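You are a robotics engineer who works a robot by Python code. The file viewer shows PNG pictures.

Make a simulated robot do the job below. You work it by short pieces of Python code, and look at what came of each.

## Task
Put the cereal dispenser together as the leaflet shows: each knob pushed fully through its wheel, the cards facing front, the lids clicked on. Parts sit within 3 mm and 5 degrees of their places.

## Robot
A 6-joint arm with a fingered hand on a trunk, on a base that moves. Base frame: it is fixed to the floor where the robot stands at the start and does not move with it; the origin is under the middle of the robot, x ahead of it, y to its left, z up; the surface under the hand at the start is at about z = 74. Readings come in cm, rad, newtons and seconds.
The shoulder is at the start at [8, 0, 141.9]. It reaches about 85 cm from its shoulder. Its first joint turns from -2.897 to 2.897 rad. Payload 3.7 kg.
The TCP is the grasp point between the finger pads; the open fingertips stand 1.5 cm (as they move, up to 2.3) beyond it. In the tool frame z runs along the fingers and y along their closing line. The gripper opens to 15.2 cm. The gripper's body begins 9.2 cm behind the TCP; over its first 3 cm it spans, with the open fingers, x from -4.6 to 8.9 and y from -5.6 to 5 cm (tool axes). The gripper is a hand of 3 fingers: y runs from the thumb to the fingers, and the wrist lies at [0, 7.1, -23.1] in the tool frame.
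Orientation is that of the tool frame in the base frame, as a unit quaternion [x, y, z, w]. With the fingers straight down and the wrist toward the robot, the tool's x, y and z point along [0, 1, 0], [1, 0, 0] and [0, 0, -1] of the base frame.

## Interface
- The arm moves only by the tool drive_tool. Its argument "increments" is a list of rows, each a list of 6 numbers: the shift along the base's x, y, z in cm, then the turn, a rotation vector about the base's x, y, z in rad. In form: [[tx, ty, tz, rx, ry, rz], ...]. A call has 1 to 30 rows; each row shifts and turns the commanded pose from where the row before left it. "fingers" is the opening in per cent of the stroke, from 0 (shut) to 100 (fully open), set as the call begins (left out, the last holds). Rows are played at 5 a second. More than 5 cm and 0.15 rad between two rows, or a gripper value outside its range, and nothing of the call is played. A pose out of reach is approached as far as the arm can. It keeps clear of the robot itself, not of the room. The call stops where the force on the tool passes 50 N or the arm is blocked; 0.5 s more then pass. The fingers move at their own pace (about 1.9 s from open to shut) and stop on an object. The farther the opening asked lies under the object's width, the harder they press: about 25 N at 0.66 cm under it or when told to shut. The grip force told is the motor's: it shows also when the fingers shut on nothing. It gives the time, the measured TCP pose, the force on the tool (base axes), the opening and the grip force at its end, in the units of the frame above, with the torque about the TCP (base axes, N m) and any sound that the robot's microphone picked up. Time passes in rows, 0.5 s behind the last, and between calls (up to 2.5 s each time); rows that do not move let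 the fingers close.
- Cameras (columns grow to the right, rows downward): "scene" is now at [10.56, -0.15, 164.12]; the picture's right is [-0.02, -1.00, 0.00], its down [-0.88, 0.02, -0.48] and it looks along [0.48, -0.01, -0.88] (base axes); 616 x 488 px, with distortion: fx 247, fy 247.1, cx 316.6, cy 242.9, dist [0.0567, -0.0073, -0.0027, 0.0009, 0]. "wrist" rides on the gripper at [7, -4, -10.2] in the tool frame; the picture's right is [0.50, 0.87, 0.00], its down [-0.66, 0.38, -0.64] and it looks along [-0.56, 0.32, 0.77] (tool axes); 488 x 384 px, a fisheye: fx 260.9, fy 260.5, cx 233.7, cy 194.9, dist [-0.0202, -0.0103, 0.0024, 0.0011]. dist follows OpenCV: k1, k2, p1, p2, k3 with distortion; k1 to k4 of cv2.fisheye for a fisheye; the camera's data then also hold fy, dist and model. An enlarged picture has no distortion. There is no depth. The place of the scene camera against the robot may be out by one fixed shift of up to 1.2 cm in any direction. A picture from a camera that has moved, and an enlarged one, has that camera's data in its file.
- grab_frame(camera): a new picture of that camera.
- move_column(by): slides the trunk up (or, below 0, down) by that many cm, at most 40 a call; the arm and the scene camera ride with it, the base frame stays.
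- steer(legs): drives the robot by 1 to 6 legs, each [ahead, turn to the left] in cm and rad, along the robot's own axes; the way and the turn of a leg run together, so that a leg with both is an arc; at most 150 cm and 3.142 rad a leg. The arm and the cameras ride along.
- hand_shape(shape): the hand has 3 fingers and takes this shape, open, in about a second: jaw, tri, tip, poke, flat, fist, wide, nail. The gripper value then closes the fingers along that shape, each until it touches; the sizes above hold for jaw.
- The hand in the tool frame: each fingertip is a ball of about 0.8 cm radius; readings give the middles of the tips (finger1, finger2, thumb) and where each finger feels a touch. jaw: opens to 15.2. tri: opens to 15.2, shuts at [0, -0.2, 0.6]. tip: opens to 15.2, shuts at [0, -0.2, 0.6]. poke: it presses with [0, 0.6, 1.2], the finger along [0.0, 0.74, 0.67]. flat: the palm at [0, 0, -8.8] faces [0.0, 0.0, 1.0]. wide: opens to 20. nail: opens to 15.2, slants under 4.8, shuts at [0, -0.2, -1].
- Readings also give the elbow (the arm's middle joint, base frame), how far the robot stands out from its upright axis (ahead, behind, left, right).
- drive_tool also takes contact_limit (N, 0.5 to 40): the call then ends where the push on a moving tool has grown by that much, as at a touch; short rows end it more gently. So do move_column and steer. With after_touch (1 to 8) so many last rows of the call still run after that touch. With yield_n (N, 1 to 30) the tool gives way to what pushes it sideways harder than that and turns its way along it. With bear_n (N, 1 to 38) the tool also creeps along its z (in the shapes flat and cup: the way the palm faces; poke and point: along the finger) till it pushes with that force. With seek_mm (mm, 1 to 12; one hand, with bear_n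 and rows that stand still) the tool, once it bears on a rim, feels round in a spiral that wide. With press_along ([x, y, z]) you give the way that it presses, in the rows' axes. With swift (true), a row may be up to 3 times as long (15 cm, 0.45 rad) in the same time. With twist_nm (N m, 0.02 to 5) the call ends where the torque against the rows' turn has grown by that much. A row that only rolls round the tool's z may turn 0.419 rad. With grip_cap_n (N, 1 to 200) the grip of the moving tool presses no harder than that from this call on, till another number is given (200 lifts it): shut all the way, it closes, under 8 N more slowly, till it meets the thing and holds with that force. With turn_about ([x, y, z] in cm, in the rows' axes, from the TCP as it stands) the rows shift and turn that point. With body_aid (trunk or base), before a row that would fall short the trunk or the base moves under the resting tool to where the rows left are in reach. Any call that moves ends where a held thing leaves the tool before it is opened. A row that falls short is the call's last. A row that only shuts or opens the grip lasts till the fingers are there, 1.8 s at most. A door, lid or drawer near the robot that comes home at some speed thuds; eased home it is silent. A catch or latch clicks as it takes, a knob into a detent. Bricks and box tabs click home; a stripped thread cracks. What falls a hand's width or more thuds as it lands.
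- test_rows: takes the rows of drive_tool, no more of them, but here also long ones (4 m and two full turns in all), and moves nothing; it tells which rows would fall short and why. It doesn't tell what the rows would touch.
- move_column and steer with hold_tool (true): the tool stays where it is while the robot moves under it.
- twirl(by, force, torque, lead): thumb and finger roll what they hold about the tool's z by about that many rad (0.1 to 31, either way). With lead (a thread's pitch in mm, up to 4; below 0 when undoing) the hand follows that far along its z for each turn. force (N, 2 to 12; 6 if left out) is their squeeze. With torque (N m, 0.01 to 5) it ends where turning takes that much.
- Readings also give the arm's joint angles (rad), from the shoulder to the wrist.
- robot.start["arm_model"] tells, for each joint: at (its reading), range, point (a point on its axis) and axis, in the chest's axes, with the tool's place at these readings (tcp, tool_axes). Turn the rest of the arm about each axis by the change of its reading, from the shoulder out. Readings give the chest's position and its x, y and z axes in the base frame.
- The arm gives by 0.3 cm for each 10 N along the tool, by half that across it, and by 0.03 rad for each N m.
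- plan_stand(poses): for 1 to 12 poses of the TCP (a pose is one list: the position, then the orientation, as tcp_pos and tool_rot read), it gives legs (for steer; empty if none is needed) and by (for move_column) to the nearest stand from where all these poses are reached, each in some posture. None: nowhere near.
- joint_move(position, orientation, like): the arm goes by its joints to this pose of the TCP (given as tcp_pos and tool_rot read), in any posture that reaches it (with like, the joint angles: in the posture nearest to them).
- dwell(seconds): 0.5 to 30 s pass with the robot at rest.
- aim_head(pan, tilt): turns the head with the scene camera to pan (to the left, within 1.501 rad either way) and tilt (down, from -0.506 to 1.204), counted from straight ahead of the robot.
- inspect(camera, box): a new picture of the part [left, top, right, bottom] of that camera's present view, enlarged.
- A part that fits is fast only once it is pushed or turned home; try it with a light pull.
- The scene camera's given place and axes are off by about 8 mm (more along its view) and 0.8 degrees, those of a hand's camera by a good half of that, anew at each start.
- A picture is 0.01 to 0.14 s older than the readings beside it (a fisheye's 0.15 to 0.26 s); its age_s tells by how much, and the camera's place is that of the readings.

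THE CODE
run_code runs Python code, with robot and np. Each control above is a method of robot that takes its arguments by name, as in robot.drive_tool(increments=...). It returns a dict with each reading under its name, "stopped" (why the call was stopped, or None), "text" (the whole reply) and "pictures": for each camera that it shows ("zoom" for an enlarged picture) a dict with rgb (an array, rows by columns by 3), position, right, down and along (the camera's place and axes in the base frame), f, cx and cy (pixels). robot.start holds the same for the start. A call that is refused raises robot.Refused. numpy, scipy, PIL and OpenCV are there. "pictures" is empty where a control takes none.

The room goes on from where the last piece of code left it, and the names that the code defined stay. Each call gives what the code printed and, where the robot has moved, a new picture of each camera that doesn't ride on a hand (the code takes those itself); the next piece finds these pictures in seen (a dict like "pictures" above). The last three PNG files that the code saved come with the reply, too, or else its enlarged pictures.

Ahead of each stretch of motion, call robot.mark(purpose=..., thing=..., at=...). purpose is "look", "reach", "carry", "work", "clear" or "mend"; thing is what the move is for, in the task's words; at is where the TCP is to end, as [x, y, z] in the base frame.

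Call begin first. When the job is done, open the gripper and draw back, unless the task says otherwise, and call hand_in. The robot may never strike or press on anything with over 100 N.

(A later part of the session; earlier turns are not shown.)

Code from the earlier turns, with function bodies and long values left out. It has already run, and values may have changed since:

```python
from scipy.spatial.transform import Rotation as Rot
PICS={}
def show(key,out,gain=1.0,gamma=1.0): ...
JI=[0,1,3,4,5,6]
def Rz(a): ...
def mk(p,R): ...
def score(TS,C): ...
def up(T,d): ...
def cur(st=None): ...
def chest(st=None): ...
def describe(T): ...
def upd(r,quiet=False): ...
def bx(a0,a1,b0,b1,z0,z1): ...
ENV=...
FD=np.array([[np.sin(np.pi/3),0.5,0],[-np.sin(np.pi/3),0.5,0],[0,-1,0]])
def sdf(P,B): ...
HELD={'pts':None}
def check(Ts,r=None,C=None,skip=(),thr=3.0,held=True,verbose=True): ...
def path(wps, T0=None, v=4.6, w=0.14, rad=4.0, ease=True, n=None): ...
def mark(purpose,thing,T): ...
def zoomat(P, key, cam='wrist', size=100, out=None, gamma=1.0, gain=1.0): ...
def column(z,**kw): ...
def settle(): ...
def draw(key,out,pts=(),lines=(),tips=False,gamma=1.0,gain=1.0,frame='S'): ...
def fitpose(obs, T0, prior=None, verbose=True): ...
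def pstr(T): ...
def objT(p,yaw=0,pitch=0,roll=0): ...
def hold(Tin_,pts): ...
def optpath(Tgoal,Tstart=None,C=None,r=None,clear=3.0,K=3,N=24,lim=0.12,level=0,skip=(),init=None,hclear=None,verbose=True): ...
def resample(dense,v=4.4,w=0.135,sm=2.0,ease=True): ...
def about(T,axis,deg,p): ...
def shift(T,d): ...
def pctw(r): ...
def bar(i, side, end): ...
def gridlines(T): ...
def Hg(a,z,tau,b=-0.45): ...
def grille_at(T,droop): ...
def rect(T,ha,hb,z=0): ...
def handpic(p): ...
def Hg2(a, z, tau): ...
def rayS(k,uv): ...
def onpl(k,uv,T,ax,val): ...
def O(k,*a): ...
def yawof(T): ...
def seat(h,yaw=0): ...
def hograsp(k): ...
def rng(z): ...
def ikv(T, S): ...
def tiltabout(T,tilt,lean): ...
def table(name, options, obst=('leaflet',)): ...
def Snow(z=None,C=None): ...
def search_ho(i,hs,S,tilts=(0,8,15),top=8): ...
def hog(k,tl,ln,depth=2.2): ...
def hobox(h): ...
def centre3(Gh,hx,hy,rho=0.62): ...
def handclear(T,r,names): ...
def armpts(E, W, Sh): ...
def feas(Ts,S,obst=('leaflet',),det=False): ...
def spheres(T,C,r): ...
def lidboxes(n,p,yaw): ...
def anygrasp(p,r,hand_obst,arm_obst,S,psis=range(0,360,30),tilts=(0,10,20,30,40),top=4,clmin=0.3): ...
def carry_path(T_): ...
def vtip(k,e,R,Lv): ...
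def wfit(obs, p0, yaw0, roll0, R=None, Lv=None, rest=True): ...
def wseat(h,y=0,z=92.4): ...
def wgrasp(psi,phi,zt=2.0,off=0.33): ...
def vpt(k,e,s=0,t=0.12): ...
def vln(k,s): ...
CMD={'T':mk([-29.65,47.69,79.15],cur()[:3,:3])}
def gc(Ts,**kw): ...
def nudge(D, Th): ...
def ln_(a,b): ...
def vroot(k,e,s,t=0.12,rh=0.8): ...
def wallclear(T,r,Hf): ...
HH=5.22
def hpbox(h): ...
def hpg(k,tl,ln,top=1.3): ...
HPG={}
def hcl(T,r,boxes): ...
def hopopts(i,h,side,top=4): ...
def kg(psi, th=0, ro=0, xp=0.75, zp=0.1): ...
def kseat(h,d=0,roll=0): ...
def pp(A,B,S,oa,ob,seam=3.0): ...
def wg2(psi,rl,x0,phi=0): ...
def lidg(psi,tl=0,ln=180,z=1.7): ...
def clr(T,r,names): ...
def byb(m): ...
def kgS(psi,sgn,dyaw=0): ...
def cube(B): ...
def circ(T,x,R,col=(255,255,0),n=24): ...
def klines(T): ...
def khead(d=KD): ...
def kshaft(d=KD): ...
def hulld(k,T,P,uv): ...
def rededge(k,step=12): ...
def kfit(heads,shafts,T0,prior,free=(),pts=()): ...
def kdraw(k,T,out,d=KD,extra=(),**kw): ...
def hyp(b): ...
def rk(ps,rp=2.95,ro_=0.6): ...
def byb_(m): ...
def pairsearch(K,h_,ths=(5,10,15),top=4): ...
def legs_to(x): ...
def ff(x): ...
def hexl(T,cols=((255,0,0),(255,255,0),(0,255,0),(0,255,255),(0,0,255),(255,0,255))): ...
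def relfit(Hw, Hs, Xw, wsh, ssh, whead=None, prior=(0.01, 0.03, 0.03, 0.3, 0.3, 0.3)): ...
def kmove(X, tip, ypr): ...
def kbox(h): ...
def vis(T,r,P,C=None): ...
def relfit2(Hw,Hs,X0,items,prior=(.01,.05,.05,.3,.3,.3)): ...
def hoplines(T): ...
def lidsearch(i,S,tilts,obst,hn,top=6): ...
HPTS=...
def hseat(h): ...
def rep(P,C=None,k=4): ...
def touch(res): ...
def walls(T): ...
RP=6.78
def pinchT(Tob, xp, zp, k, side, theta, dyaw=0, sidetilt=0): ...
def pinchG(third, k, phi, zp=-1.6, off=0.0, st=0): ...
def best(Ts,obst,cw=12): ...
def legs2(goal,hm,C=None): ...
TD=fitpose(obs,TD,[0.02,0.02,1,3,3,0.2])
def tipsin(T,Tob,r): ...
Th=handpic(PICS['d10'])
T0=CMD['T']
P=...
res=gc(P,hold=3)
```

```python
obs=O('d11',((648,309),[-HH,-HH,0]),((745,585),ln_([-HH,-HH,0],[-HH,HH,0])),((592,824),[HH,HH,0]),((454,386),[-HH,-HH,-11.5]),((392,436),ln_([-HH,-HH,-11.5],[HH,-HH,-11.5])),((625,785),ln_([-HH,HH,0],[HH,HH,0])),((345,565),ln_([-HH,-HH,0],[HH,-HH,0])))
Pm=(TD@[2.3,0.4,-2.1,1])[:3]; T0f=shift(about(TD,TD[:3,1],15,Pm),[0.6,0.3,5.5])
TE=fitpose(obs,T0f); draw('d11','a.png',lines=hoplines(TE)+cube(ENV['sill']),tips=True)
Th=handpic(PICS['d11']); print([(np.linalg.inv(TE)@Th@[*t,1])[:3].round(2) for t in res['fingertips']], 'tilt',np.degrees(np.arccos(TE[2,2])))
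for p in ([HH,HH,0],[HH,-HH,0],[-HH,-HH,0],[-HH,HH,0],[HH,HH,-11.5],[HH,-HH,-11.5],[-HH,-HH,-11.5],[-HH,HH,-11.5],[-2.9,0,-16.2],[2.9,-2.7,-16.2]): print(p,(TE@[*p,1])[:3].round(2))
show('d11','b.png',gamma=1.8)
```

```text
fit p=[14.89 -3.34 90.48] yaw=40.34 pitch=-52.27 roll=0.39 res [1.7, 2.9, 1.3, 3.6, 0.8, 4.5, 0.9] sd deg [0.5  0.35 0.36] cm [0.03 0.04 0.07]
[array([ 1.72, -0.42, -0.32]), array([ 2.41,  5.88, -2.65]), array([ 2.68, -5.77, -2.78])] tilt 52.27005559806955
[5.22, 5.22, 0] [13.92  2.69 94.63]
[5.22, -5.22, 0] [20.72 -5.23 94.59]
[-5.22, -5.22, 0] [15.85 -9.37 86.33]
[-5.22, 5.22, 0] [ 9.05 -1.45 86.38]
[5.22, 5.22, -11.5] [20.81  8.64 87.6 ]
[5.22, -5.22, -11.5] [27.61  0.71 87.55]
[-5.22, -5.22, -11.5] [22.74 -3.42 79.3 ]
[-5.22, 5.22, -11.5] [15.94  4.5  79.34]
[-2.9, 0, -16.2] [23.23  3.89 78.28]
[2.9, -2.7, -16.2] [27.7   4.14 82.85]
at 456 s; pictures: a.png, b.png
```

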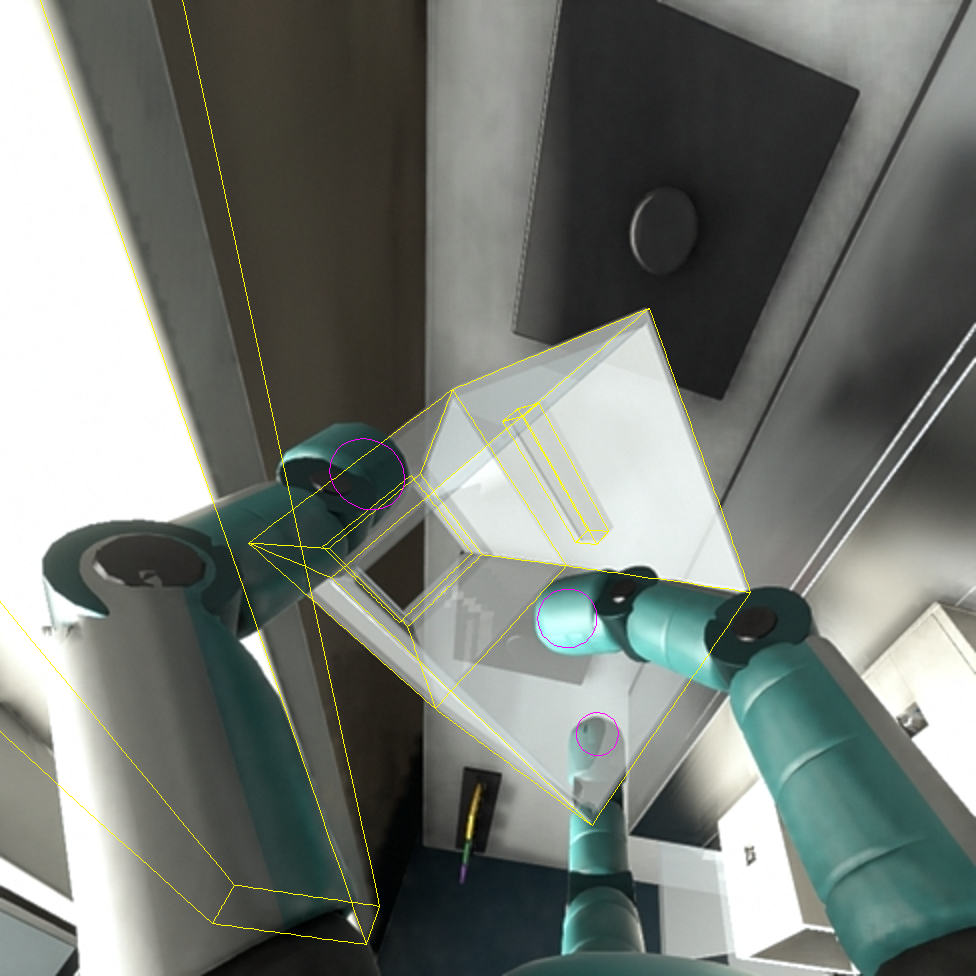

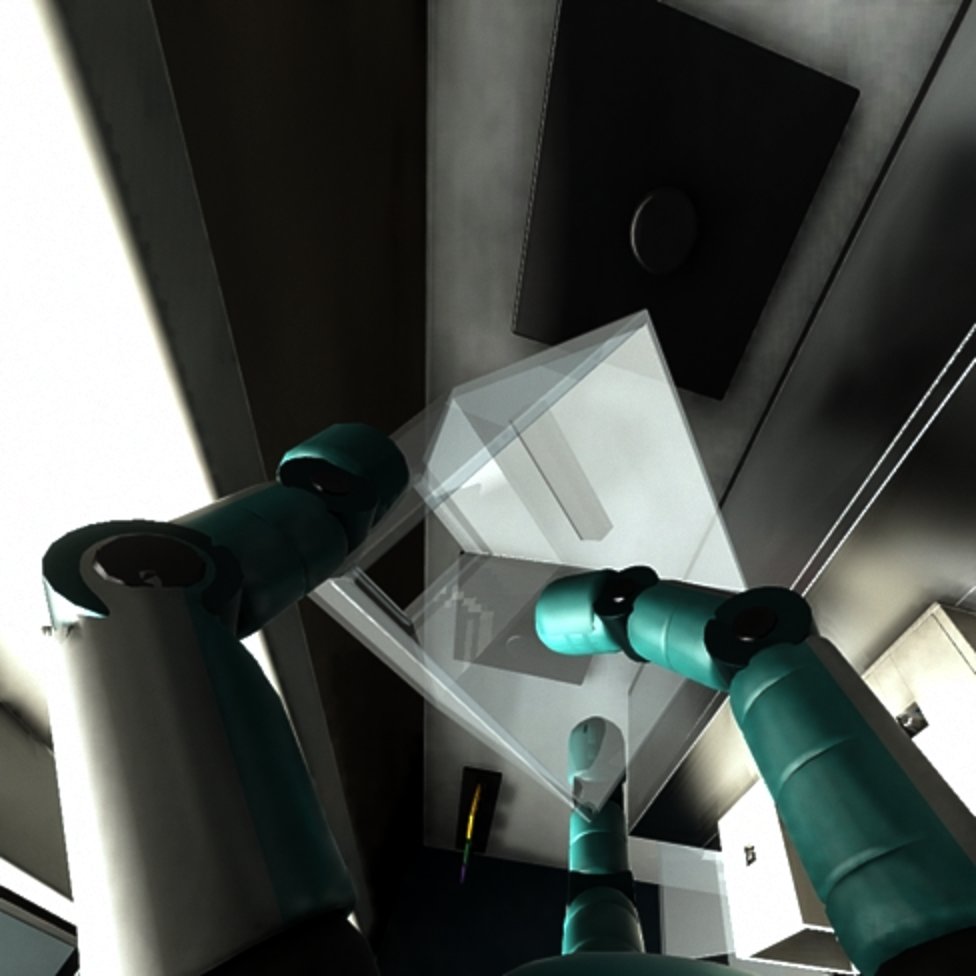

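```python
Gn=np.linalg.inv(TE)@handpic(PICS['d11']); hold(np.linalg.inv(Gn),HPTS); ENV.pop('hd',None); print(describe(Gn))
ENV['sill']=bx(27.7,45,-120,58,84.5,88)
out=[]
for a in (-26,-22,-19):
  for b in (2,8,14,20):
    for Y in range(0,121,15):
        Tob=objT([a,b,90.32],Y); T=Tob@Gn
        S_,N_=spheres(T,None,7.6); Pp=HPTS@Tob[:3,:3].T+Tob[:3,3]
        hc=min(min((sdf(S_[:,:3],ENV[n])-S_[:,3]).min(),sdf(Pp,ENV[n]).min()) for n in ('leaflet','h1','KL','KM','HL','HM','top','base','leaffoot','trayF'))
        if hc<1.5: continue
        zz=np.array([131,135,139,143,147.5]); m,c,q=feas([T,up(T,4)],Snow(zz),obst=['leaflet','h1'],det=True)
        m2=[feas([Tob@HPG[k][0]],Snow(zz),obst=['leaflet'])[0] for k in ((4,0,0),(7,0,0))]
        out.append((round(float(m[1]),2),a,b,Y,round(float(hc),1),m.round(2).tolist(),q[1,JI].round(2).tolist(),m2[0][1].round(2),m2[1][1].round(2)))
for o in sorted(out,reverse=True)[:25]: print(*o)
```

```text
p=[ 0.66 -0.5   0.14] psi=122.9 tilt=47.4 lean=0
0.38 -19 2 120 2.5 [0.23, 0.38, 0.48, 0.4, 0.31] [-1.31, 0.03, 2.13, -0.46, -1.63, 2.39] 0.34 -0.51
0.35 -19 8 120 2.5 [0.22, 0.35, 0.35, 0.27, 0.17] [-1.45, 0.15, 1.98, -0.52, -1.65, 2.51] 0.42 -0.4
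0.34 -22 2 120 5.0 [0.19, 0.34, 0.41, 0.33, 0.24] [-1.39, -0.02, 2.2, -0.5, -1.67, 2.44] 0.33 -0.53
0.32 -19 14 120 2.5 [0.24, 0.32, 0.24, 0.15, 0.04] [-1.55, 0.28, 1.8, -0.57, -1.65, 2.61] 0.33 -0.29
0.31 -22 8 120 5.0 [0.18, 0.31, 0.29, 0.21, 0.11] [-1.52, 0.1, 2.05, -0.56, -1.7, 2.55] 0.42 -0.42
0.3 -19 2 105 3.1 [0.17, 0.3, 0.24, 0.16, 0.06] [-1.31, 0.15, 1.99, -0.58, -1.71, 2.6] 0.36 -0.38
0.28 -26 2 120 6.2 [0.14, 0.28, 0.3, 0.22, 0.12] [-1.51, -0.1, 2.28, -0.56, -1.72, 2.53] 0.25 -0.55
0.27 -22 14 120 5.0 [0.19, 0.27, 0.19, 0.1, -0.01] [-1.62, 0.24, 1.86, -0.6, -1.7, 2.65] 0.28 -0.3
0.25 -22 2 105 5.5 [0.12, 0.25, 0.2, 0.11, 0.01] [-1.38, 0.09, 2.07, -0.61, -1.76, 2.63] 0.34 -0.4
0.24 -26 8 120 8.3 [0.11, 0.24, 0.2, 0.12, 0.01] [-1.63, 0.05, 2.12, -0.61, -1.77, 2.62] 0.3 -0.43
0.21 -19 20 120 2.9 [0.28, 0.21, 0.13, 0.03, -0.11] [-1.63, 0.43, 1.57, -0.59, -1.62, 2.72] 0.22 -0.17
0.21 -19 8 105 3.1 [0.17, 0.21, 0.13, 0.04, -0.08] [-1.43, 0.26, 1.82, -0.62, -1.73, 2.71] 0.21 -0.27
0.21 -26 14 120 8.3 [0.12, 0.21, 0.12, 0.03, -0.08] [-1.72, 0.19, 1.93, -0.64, -1.77, 2.71] 0.21 -0.31
0.18 -26 2 105 6.5 [0.06, 0.18, 0.12, 0.03, -0.07] [-1.48, 0.02, 2.15, -0.65, -1.82, 2.69] 0.23 -0.41
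0.17 -22 20 120 4.9 [0.23, 0.17, 0.09, -0.0, -0.13] [-1.69, 0.39, 1.63, -0.62, -1.67, 2.75] 0.16 -0.18
0.17 -22 8 105 5.5 [0.11, 0.17, 0.09, -0.0, -0.12] [-1.49, 0.21, 1.9, -0.65, -1.78, 2.74] 0.17 -0.28
0.13 -19 20 75 3.7 [0.04, 0.13, -0.05, -0.25, -0.51] [-1.5, 0.8, 0.88, -0.69, -1.76, -2.87] 0.31 0.25
0.13 -19 2 90 4.1 [0.11, 0.13, 0.04, -0.05, -0.11] [-1.28, 0.26, 1.83, -0.67, -1.79, 2.79] 0.1 -0.24
0.12 -22 20 75 4.8 [0.03, 0.12, 0.1, -0.11, -0.37] [-1.55, 0.72, 1.03, -0.7, -1.85, -2.88] 0.35 0.24
0.12 -26 20 120 7.9 [0.16, 0.12, 0.03, -0.06, -0.1] [-1.78, 0.34, 1.7, -0.65, -1.74, 2.8] 0.09 -0.19
0.11 -26 8 105 9.0 [0.04, 0.11, 0.02, -0.07, -0.1] [-1.59, 0.15, 1.98, -0.69, -1.85, 2.79] 0.11 -0.28
0.1 -19 14 105 3.1 [0.18, 0.1, 0.01, -0.09, -0.1] [-1.52, 0.4, 1.62, -0.65, -1.72, 2.82] 0.07 -0.15
0.1 -19 14 60 2.5 [0.0, 0.1, 0.13, -0.09, -0.35] [-1.36, 0.71, 1.05, -0.7, -1.9, -2.83] 0.44 0.27
0.1 -22 2 90 6.5 [0.05, 0.1, 0.01, -0.08, -0.09] [-1.34, 0.2, 1.92, -0.69, -1.84, 2.81] 0.08 -0.25
0.09 -22 20 60 4.7 [0.0, 0.09, -0.1, -0.3, -0.55] [-1.48, 0.83, 0.82, -0.66, -1.89, -2.65] 0.42 0.37
at 456 s; pictures: none, as the robot has not moved
```

```python
out=[]
zz=np.array([131,133,135,137,139,141.])
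for a in (-24,-22,-20,-18.5):
  for b in (10,13,16,19):
    for Y in range(45,86,5):
        Tob=objT([a,b,90.32],Y); T=Tob@Gn
        m,c,q=feas([T,up(T,3)],Snow(zz),obst=['leaflet','h1'],det=True); m[q[:,6]>0]=-9; j=m.argmax()
        if m[j]<0.1: continue
        S_,N_=spheres(T,None,7.6); Pp=HPTS@Tob[:3,:3].T+Tob[:3,3]
        hc=min(min((sdf(S_[:,:3],ENV[n])-S_[:,3]).min(),sdf(Pp,ENV[n]).min()) for n in ('leaflet','h1','KL','KM','HL','HM','top','base','leaffoot','trayF'))
        m2=feas([Tob@HPG[(4,10,180)][0]],Snow(zz[j]),obst=['leaflet'])[0][0]
        if hc>1.5: out.append((round(float(m[j]),2),a,b,Y,zz[j],round(float(hc),1),q[j,JI].round(2).tolist(),m2.round(2)))
for o in sorted(out,reverse=True)[:12]: print(*o)
for k in ((4,0,0),(4,10,180),(4,10,150),(4,10,120),(4,20,180),(4,20,150)):
    Tq=hseat('M')@HPG[k][0]; print(k,feas([up(Tq,3),Tq],Snow([144,147.5]),obst=['leaflet'])[0].round(2))
```

```text
0.24 -22 13 65 141.0 5.1 [-1.41, 0.57, 1.05, -0.67, -1.77, -2.76] 0.47
0.24 -24 16 70 141.0 6.9 [-1.51, 0.58, 1.03, -0.67, -1.77, -2.75] 0.47
0.23 -18.5 10 60 141.0 1.7 [-1.3, 0.62, 0.96, -0.67, -1.72, -2.76] 0.46
0.23 -20 10 60 141.0 3.2 [-1.32, 0.57, 1.04, -0.67, -1.76, -2.77] 0.48
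0.23 -20 10 55 141.0 3.1 [-1.29, 0.61, 0.98, -0.66, -1.78, -2.7] 0.48
0.22 -22 13 60 141.0 5.0 [-1.39, 0.6, 0.99, -0.66, -1.79, -2.69] 0.47
0.22 -24 19 75 139.0 6.5 [-1.57, 0.64, 0.99, -0.68, -1.77, -2.79] 0.45
0.22 -24 16 65 141.0 6.7 [-1.49, 0.61, 0.97, -0.66, -1.79, -2.68] 0.47
0.21 -18.5 10 55 139.0 1.6 [-1.27, 0.65, 0.98, -0.67, -1.8, -2.74] 0.52
0.21 -20 16 65 137.0 3.9 [-1.42, 0.71, 0.94, -0.68, -1.8, -2.77] 0.49
0.21 -20 13 65 141.0 3.5 [-1.38, 0.63, 0.94, -0.67, -1.71, -2.75] 0.46
0.21 -20 13 60 139.0 3.3 [-1.36, 0.65, 0.97, -0.67, -1.8, -2.74] 0.51
(4, 0, 0) [0.14 0.22]
(4, 10, 180) [0.22 0.29]
(4, 10, 150) [0.23 0.3 ]
(4, 10, 120) [0.22 0.29]
(4, 20, 180) [0.32 0.4 ]
(4, 20, 150) [0.34 0.4 ]
at 456 s; pictures: none, as the robot has not moved
```

```python
TS=objT([-22,12,90.32],63)
mark('mend','fallen hopper',TS@Gn)
T0=CMD['T']; P=[shift(T0,d) for d in ([-0.5,0,0.2],[-0.9,0,1.0],[-1.4,0,2.2],[-1.8,0,3.0])]
check(P,r=7)
res=gc(P); print(touch(res))
z0=chest()[2,3]; res=column(141.); CMD['T']=up(CMD['T'],141-z0); print(touch(res)); settle()
zoomat((cur()@HELD['T']@[0,0,-3,1])[:3],'d12',size=330); draw('d12','a.png',lines=hoplines(handpic(PICS['d12'])@HELD['T']))
D=optpath(up(TS@Gn,2.5),Tstart=CMD['T'],r=7,clear=3.5,K=4,lim=0.12,elb=0.65); P=resample(D,v=3.6,w=0.11); check(P,r=7,thr=6); rep(P,k=2)
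```

```text
n=4 min margin 0.16 at 0 q=[-0.634  1.214  0.     0.704 -0.205 -1.2   -2.752] maxjump 0.06 end q=[-0.635  1.188  0.     0.873 -0.197 -1.341 -2.78 ] clear: {'top*': (0.76, 'held', 1), 'back*': (1.15, 'held', 0), 'sill*': (0.47, 'held', 0)}
t=457.3 p=[13.56 -3.44 94.09] psi=163.2 tilt=5.0 lean=-140 F=[ 0.1 -0.4 -3.2] M=[-0.08  0.1  -0.01] w=8.04 g=13.4 stop=None
   q [-0.637, 1.178, 0.0, 0.899, -0.197, -1.353, -2.78] base [-58.6  -2.5 116.9] -32.3 tips [[-0.93, -0.5, -0.47], [-6.18, 3.61, 0.58], [0.01, -6.33, 0.66]] ['touch: [-, [-5.9, 3.06, 0.6], [-0.24, -5.81, 0.49]]', "joints allow a turn about the tool's z of: [0.698, -0.175]", 'stops so far: 3']
   meas-cmd [-0.19  0.12  0.05] [ 0.05 -0.19 -0.09]
 [-, [-5.9, 3.06, 0.6], [-0.24, -5.81, 0.49]]
t=460.6 p=[ 13.71  -3.55 118.08] psi=163.2 tilt=5.0 lean=-140 F=[ 0.2  0.4 -2.8] M=[-0.12  0.11  0.03] w=8.04 g=13.7 stop=None
   q [-0.635, 1.183, 0.0, 0.899, -0.197, -1.356, -2.782] base [-58.6  -2.5 140.7] -32.3 tips [[-0.93, -0.5, -0.47], [-6.18, 3.61, 0.58], [0.01, -6.33, 0.66]] ['touch: [-, [-5.92, 3.1, 0.59], [-0.32, -5.86, 0.46]]', 'stops so far: 3']
 [-, [-5.92, 3.1, 0.59], [-0.32, -5.86, 0.46]]
n=18 min margin 0.12 at 7 q=[-1.06   0.99   0.     1.145 -0.371 -1.779 -2.882] maxjump 0.08 end q=[-1.392  0.549  0.     1.078 -0.674 -1.786 -2.756] clear: {'HL*': (3.3, 'held', 9), 'KL*': (3.32, 'held', 11), 'top*': (4.88, 'held', 13), 'h1*': (4.87, 'held', 10), 'trayF*': (5.77, 'held', 14), 'trayL*': (5.77, 'held', 14), 'KL': (4.3, 'fing2', 14), 'table*': (2.5, 'held', 17), 'base*': (5.63, 'held', 15)}
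length 53.5
   p=[ 12.53  -2.34 117.98] psi=165.3 tilt=3.8 lean=-100 0.19 obj tilt 50 [ 20.9   6.6 107.1]
   p=[  8.52   2.48 116.67] psi=172.5 tilt=9.0 lean=-30 0.14 obj tilt 47 [ 14.1  12.6 105.1]
   p=[  4.72   7.67 114.63] psi=177.5 tilt=11.7 lean=-1 0.12 obj tilt 42 [  8.5  17.5 102.1]
   p=[  0.07  12.29 113.08] psi=-179.7 tilt=15.5 lean=30 0.12 obj tilt 34 [ 2.9 20.6 99.3]
   p=[ -5.39  15.93 111.53] psi=-178.2 tilt=21.6 lean=50 0.12 obj tilt 26 [-3.1 22.2 96.6]
   p=[-11.06  18.01 108.73] psi=-176.9 tilt=29.0 lean=62 0.12 obj tilt 18 [-9.1 22.1 93. ]
   p=[-14.92  17.4  103.42] psi=-173.8 tilt=36.6 lean=68 0.13 obj tilt 11 [-13.7  19.5  87.2]
   p=[-17.49  15.14  97.6 ] psi=-171.1 tilt=42.3 lean=67 0.16 obj tilt 5 [-17.4  16.   81.3]
   p=[-20.49  12.75  93.42] psi=-172.8 tilt=46.6 lean=64 0.22 obj tilt 1 [-21.2  12.6  77.1]
   p=[-21.26  12.36  92.96] psi=-174.1 tilt=47.4 lean=63 0.22 obj tilt 0 [-22.   12.   76.6]
at 461 s; pictures: scene, a.png
```

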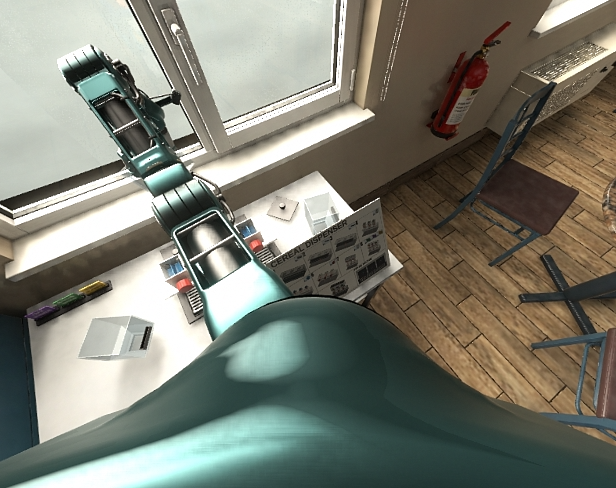

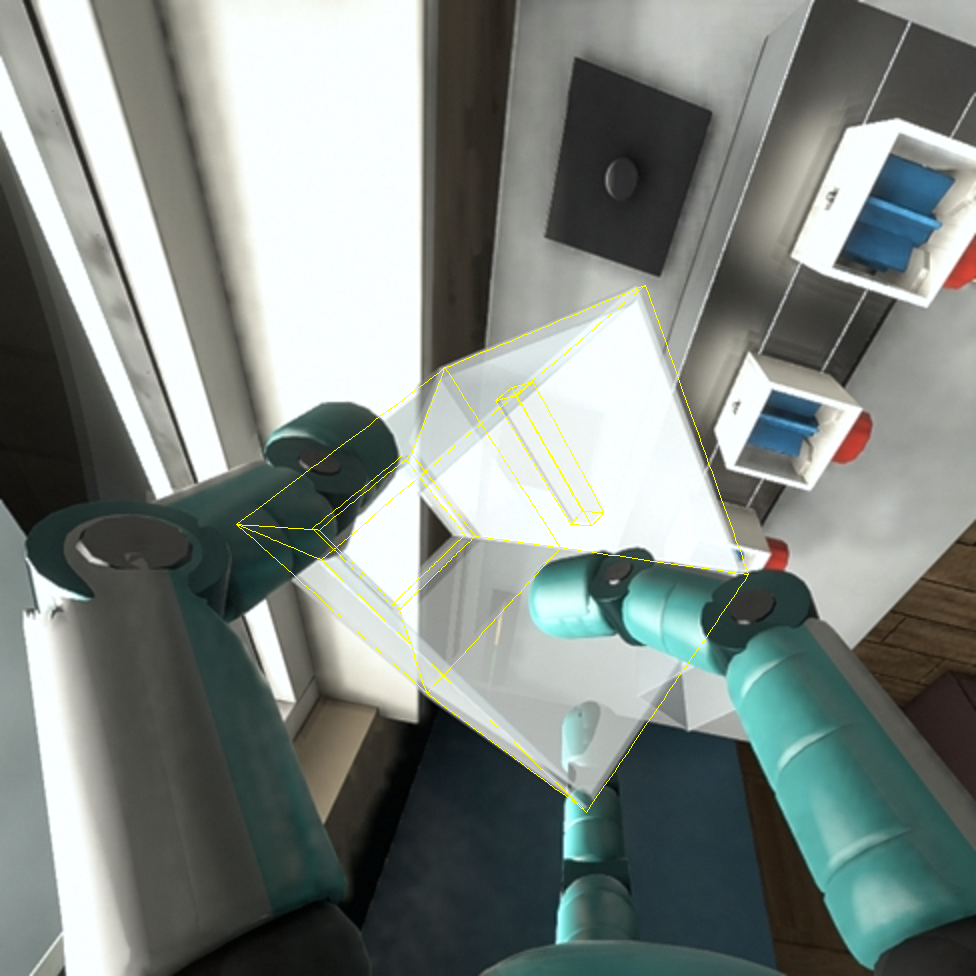

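```python
res=gc(P,hold=2); print(touch(res))
zoomat((cur()@HELD['T']@[0,0,-3,1])[:3],'d13',size=330); draw('d13','a.png',lines=hoplines(handpic(PICS['d13'])@HELD['T']))
zoomat((cur()@HELD['T']@[0,0,-8,1])[:3],'d14',cam='scene',size=130); draw('d14','b.png',lines=hoplines(cur()@HELD['T']))
```

```text
t=465.6 p=[-21.46  12.33  93.15] psi=-174.3 tilt=47.3 lean=63 F=[-1.1 -0.5 -3.3] M=[ 0.02 -0.03  0.03] w=8.04 g=14.4 stop=None
   q [-1.393, 0.548, 0.0, 1.086, -0.674, -1.791, -2.756] base [-58.7  -2.5 140.7] -32.3 tips [[-0.93, -0.5, -0.47], [-6.18, 3.61, 0.58], [0.03, -6.26, 0.51]] ['mean force: [-0.08, -0.1, -2.8]', 'touch: [-, [-5.89, 3.05, 0.54], [-0.26, -5.8, 0.52]]', "joints allow a turn about the tool's z of: [0.698, -0.175]", 'stops so far: 3']
   meas-cmd [-0.2  -0.03  0.19] [ 0.12 -0.16 -0.12]
 [-, [-5.89, 3.05, 0.54], [-0.26, -5.8, 0.52]]
at 466 s; pictures: scene, a.png, b.png
```

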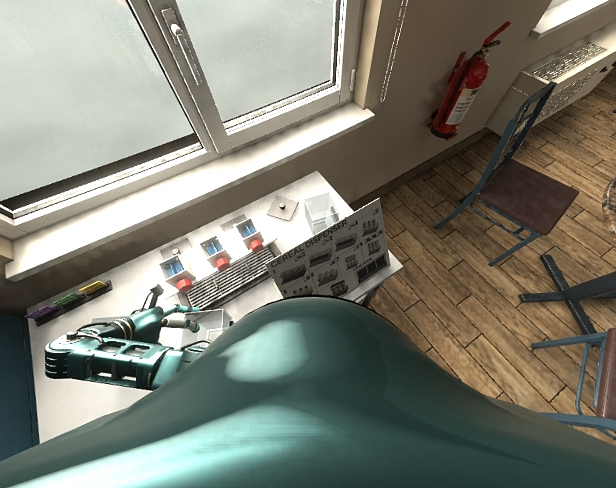

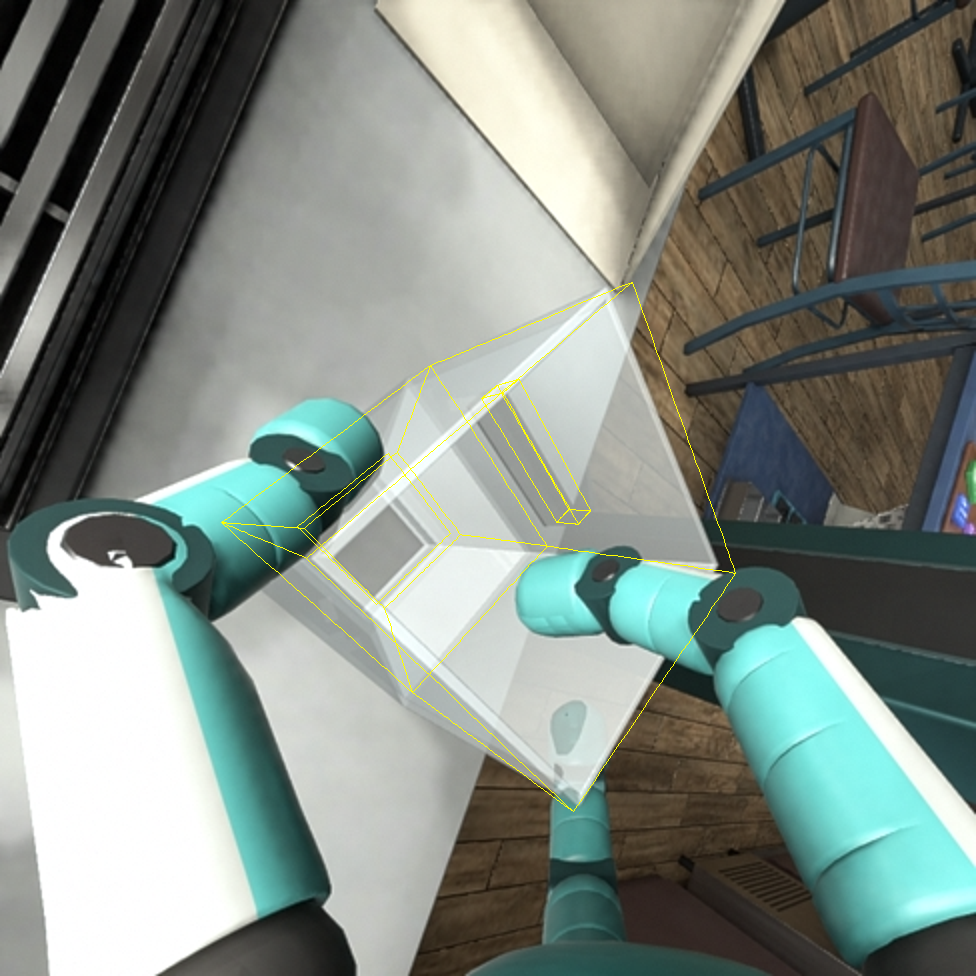

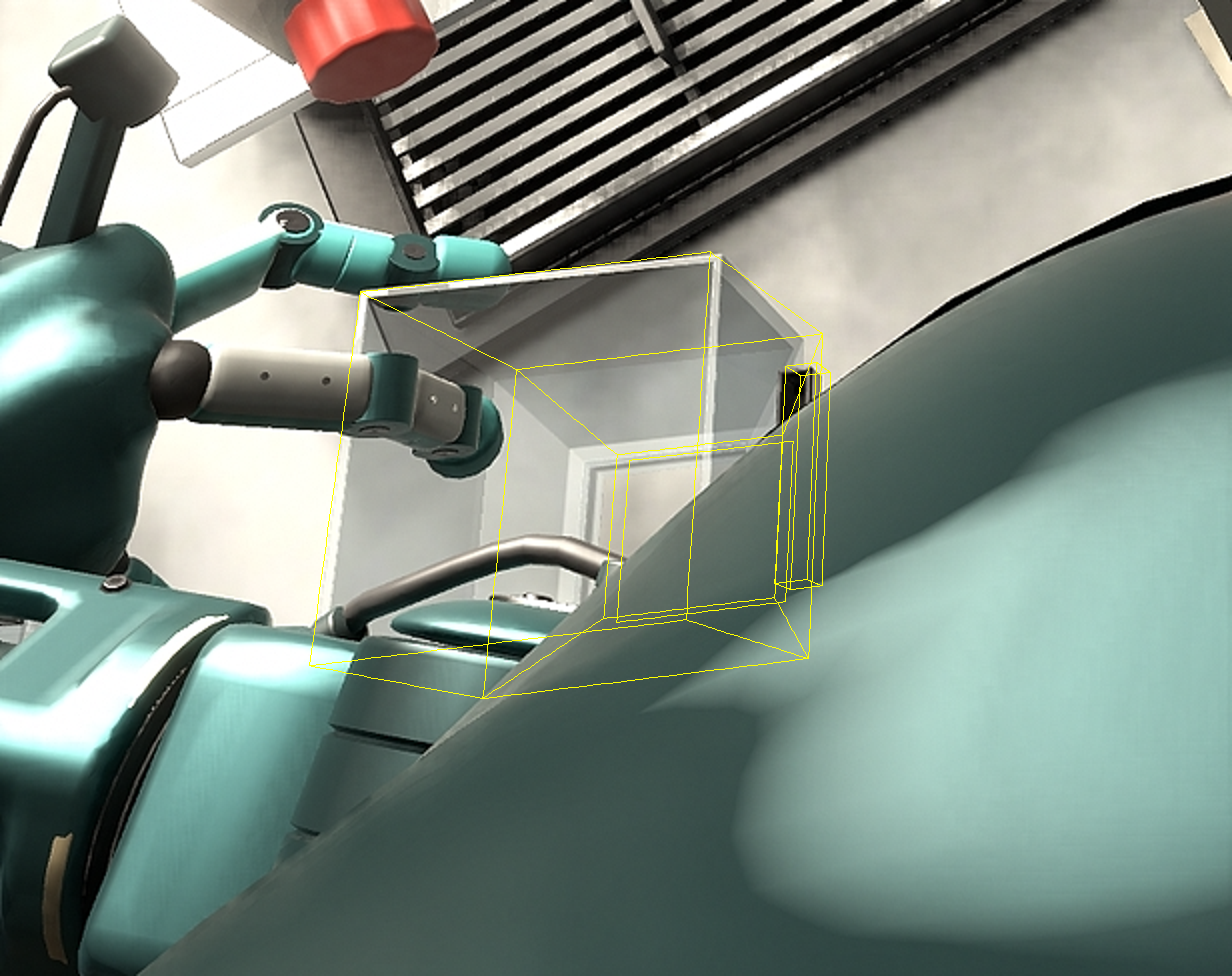

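```python
obs=O('d13',((608,286),[-HH,-HH,0]),((719,568),[-HH,HH,0]),((574,808),[HH,HH,0]),((409,381),[-HH,-HH,-11.5]),((403,703),[HH,HH,-11.5]),((385,480),ln_([-HH,-HH,0],[HH,-HH,0])),((430,684),ln_([HH,-HH,0],[HH,HH,0])))
Th=handpic(PICS['d13']); TE=fitpose(obs,Th@HELD['T']); draw('d13','a.png',lines=hoplines(TE))
Gn=np.linalg.inv(TE)@Th; hold(np.linalg.inv(Gn),HPTS); print(describe(Gn),tipsin(Th,TE,6.75))
Y=yawof(TE); pin=np.array([2.55,0,-2.7]); Pw=(TE@[*pin,1])[:3]
TS=objT([*(Pw[:2]-Rz(np.radians(Y))[:2,:2]@pin[:2]),90.32],Y); Dn=TS@Gn; Tc=nudge(Dn,Th); print(pstr(TS),describe(Dn))
P=path([up(Tc,1.0),up(Tc,-0.4)],T0=CMD['T'],v=0.9,w=0.04,rad=0.3,ease=False); check(P,r=7)
```

```text
fit p=[-22.01  12.01  92.6 ] yaw=63.38 pitch=-3.57 roll=0.73 res [2.7, 0.7, 2.9, 3.4, 1.8, 0.8, 2.6] sd deg [0.27 0.3  0.27] cm [0.03 0.03 0.05]
p=[ 0.62 -0.38  0.49] psi=121.9 tilt=50.8 lean=0 [array([-4.1 , -0.6 ,  5.34]), array([ 2.16,  5.57, -2.36]), array([ 2.41, -6.11, -2.65])]
p=[-21.97  12.17  90.32] yaw=63.38 pitch=0.00 roll=0.00 p=[-21.35  12.56  90.81] psi=-174.7 tilt=50.8 lean=63
n=4 min margin 0.22 at 3 q=[-1.405  0.635  0.     0.776 -0.684 -1.671 -2.644] maxjump 0.10 end q=[-1.405  0.635  0.     0.776 -0.684 -1.671 -2.644] clear: {'table*': (-0.57, 'held', 3)}
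at 466 s; pictures: a.png
```

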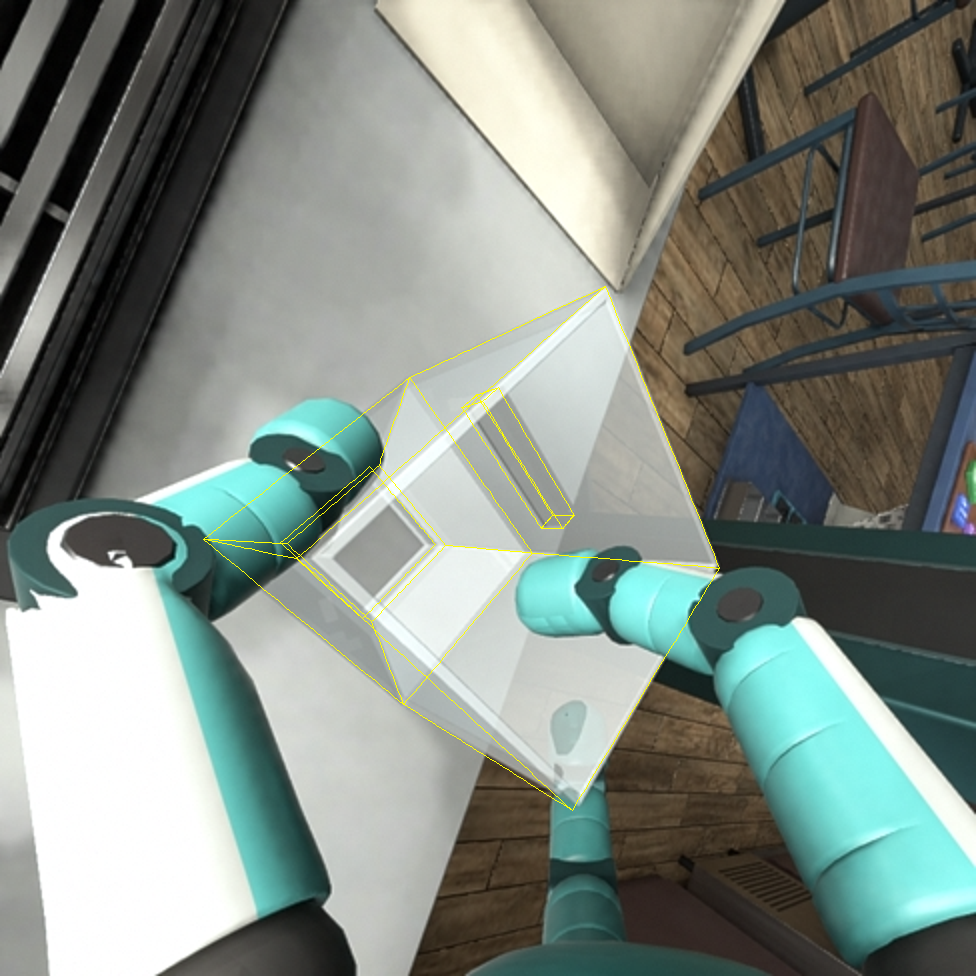

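```python
res=gc(P,contact_limit=3.0); res=upd(robot.dwell(seconds=0.5)); print(res['text'].split('mean force:')[1].split('\n')[0],touch(res))
zoomat((TS@[0,0,-3,1])[:3],'d15',size=330); draw('d15','a.png',lines=hoplines(TS))
```

```text
t=467.4 p=[-21.18  12.66  90.74] psi=-174.6 tilt=50.7 lean=63 F=[0.4 0.  0.9] M=[ 0.05  0.04 -0.02] w=8.04 g=13.9 stop=stopped in row 4: the force on the tool changed by as much as was asked; the commanded pose now lies on the row's line, as far along as the tool got
   q [-1.403, 0.628, 0.0, 0.813, -0.681, -1.695, -2.658] base [-58.7  -2.5 140.7] -32.3 tips [[-0.93, -0.5, -0.47], [-6.18, 3.61, 0.58], [0.03, -6.26, 0.51]] ['touch: [-, [-5.97, 3.15, 0.6], [-0.31, -5.8, 0.56]]', "joints allow a turn about the tool's z of: [0.349, -0.349]", 'stops so far: 3', "stopped in row 4: the force on the tool changed by as much as was asked; the commanded pose now lies on the row's line, as far along as the tool got"]
   meas-cmd [0.02 0.11 0.5 ] [ 0.29 -0.   -0.2 ]
t=467.9 p=[-21.21  12.64  90.76] psi=-174.6 tilt=50.7 lean=63 F=[0.5 0.1 0.7] M=[0.07 0.03 0.01] w=8.04 g=14.2 stop=None
   q [-1.403, 0.628, 0.0, 0.813, -0.682, -1.695, -2.658] base [-58.7  -2.6 140.7] -32.3 tips [[-0.93, -0.5, -0.47], [-6.18, 3.61, 0.58], [0.03, -6.26, 0.51]] ['mean force: [0.57, 0.46, 0.55]', 'touch: [-, [-5.9, 3.05, 0.63], [-0.37, -5.82, 0.49]]', 'stops so far: 3']
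 [0.57, 0.46, 0.55]  [-, [-5.9, 3.05, 0.63], [-0.37, -5.82, 0.49]]
at 468 s; pictures: scene, a.png
```

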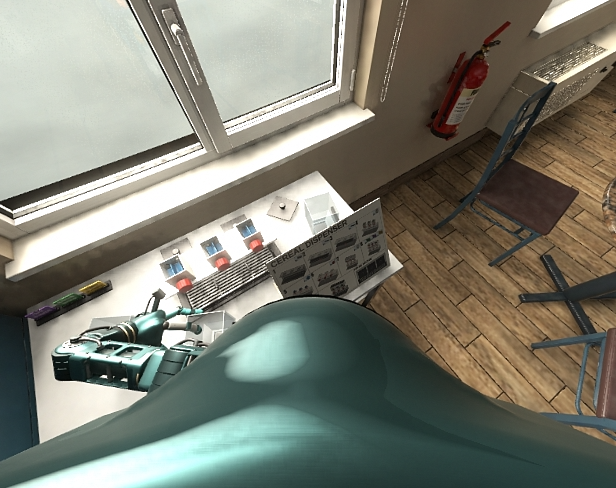

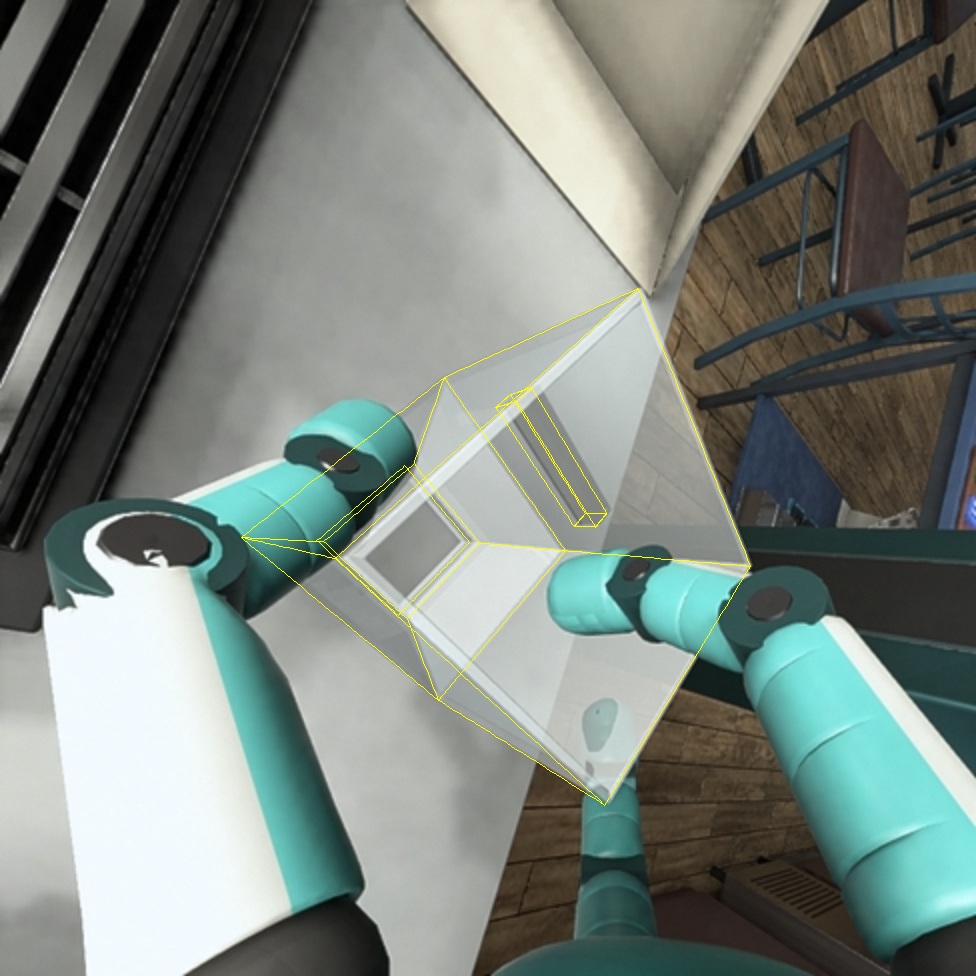

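```python
HELD['pts']=None
G4,rc4,ok,cl=hpg(4,10,180,top=1.8); G4=shift(G4,[-0.8,0,0]); print(tipsin(G4,np.eye(4),rc4))
Th=handpic(PICS['d15']); Dn=TS@G4; Tc=nudge(Dn,Th); T0=CMD['T']
def hingepath(A,B,n,pt):
    rv=Rot.from_matrix(B[:3,:3]@A[:3,:3].T).as_rotvec(); pa=(A@[*pt,1])[:3]; pb=(B@[*pt,1])[:3]; out=[]
    for f in n:
        R=Rot.from_rotvec(f*rv).as_matrix()@A[:3,:3]; out.append(mk(pa+f*(pb-pa)-R@pt,R))
    return out
pt=-FD[0]*RP/2+np.array([0,0,0.6])
P=[T0]*2+hingepath(T0,Tc,[0.06,0.17,0.29,0.41,0.53,0.65,0.77,0.87,0.95,1.0],pt)
check(P,r=7.8); check(P[:6],r=10.3)
W4=walls(TS)
for T in P:
    S_,N_=spheres(T,None,7.8); d=np.min([sdf(S_[:,:3],B)-S_[:,3] for B in W4],0); print(tipsin(T,TS,7.8)[0],round(d.min(),2),N_[d.argmin()],d.argmin()%9,round(score(T,chest())[0],2))
```

```text
[array([-6.67,  0.  , -3.57]), array([ 3.34,  5.87, -1.8 ]), array([ 3.34, -5.87, -1.8 ])]
n=12 min margin 0.24 at 0 q=[-1.403  0.632  0.     0.804 -0.682 -1.688 -2.656] maxjump 0.22 end q=[-1.183 -0.103  0.     1.965 -0.319 -1.126 -2.502] clear: {}
n=6 min margin 0.24 at 0 q=[-1.403  0.632  0.     0.804 -0.682 -1.688 -2.656] maxjump 0.22 end q=[-1.344  0.293  0.     1.539 -0.56  -1.649 -2.675] clear: {}
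[-4.6  -0.75  6.08] -0.09 fing1 4 0.24
[-4.6  -0.75  6.08] -0.09 fing1 4 0.24
[-5.08 -0.71  5.65] -0.1 fing1 4 0.3
[-5.87 -0.64  4.79] 0.05 fing1 4 0.29
[-6.6  -0.56  3.74] 0.12 fing1 3 0.31
[-7.18 -0.47  2.59] 0.19 fing1 3 0.33
[-7.6  -0.39  1.36] 0.31 fing1 3 0.35
[-7.85 -0.31  0.07] 0.44 fing1 3 0.39
[-7.93 -0.22 -1.25] 0.51 fing1 2 0.43
[-7.85 -0.16 -2.36] 0.55 fing1 2 0.46
[-7.7  -0.11 -3.25] 0.57 fing1 2 0.47
[-7.56 -0.07 -3.8 ] 0.59 fing1 2 0.45
at 468 s; pictures: none, as the robot has not moved
```

```python
mark('mend','fallen hopper',Dn)
res=gc(P,r=8.2,hold=1); print(touch(res))
zoomat((TS@[0,0,-4,1])[:3],'d16',size=330); draw('d16','a.png',lines=hoplines(TS),tips=True)
Th=handpic(PICS['d16']); print([(np.linalg.inv(TS)@Th@[*t,1])[:3].round(2) for t in res['fingertips']])
```

```text
t=472.2 p=[-22.12  12.16  88.64] psi=-176.5 tilt=9.8 lean=-119 F=[-0.9  0.1  0. ] M=[-0.02  0.01  0.  ] w=14.75 g=0.1 stop=None
   q [-1.19, -0.105, 0.0, 1.967, -0.33, -1.131, -2.496] base [-58.7  -2.6 140.7] -32.3 tips [[7.1, 4.12, 0.61], [-7.17, 4.08, 0.67], [-0.02, -8.35, 0.68]] ["joints allow a turn about the tool's z of: [1.396, -0.349]", 'stops so far: 3']
   meas-cmd [-0.2   0.    0.19] [-0.21 -0.26 -0.03]
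no touch
[array([-8.13,  0.01, -3.75]), array([ 4.07,  7.14, -1.76]), array([ 4.12, -7.2 , -1.67])]
at 472 s; pictures: scene, a.png
```

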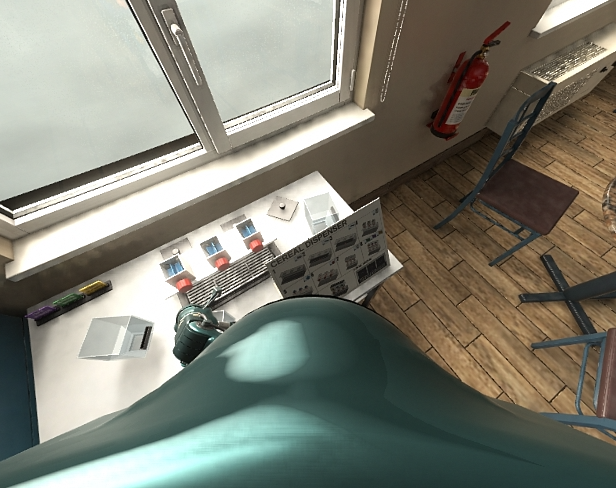

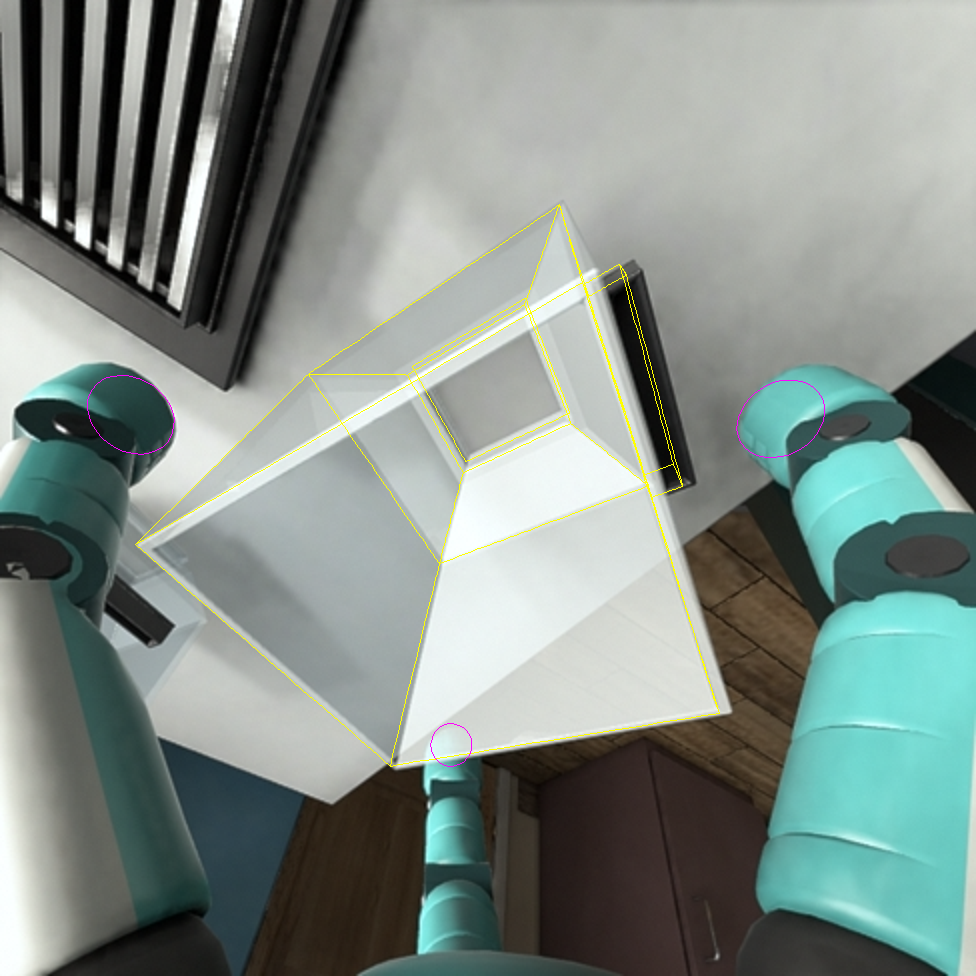

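```python
res=gc([CMD['T']]*9,fingers=0,grip_cap_n=16); print(touch(res))
zoomat((TS@[0,0,-4,1])[:3],'d17',size=330); draw('d17','a.png',lines=hoplines(TS),tips=True)
```

```text
t=475.1 p=[-22.1   12.14  88.59] psi=-176.7 tilt=9.5 lean=-119 F=[-0.7  0.3  0. ] M=[-0.02  0.04 -0.01] w=11.07 g=16.2 stop=None
   q [-1.19, -0.103, 0.0, 1.965, -0.33, -1.134, -2.498] base [-58.7  -2.6 140.7] -32.3 tips [[5.1, 2.84, 0.57], [-5.8, 3.33, 0.68], [-0.03, -6.78, 0.64]] ['mean force: [-0.28, -0.27, -0.02]', 'touch: [[4.64, 2.62, 0.71], [-5.46, 2.89, 0.64], [-0.27, -6.38, 0.07]]', "joints allow a turn about the tool's z of: [1.396, -0.349]", 'stops so far: 3']
   meas-cmd [-0.19 -0.02  0.14] [-0.42  0.04 -0.18]
 [[4.64, 2.62, 0.71], [-5.46, 2.89, 0.64], [-0.27, -6.38, 0.07]]
at 475 s; pictures: scene, a.png
```

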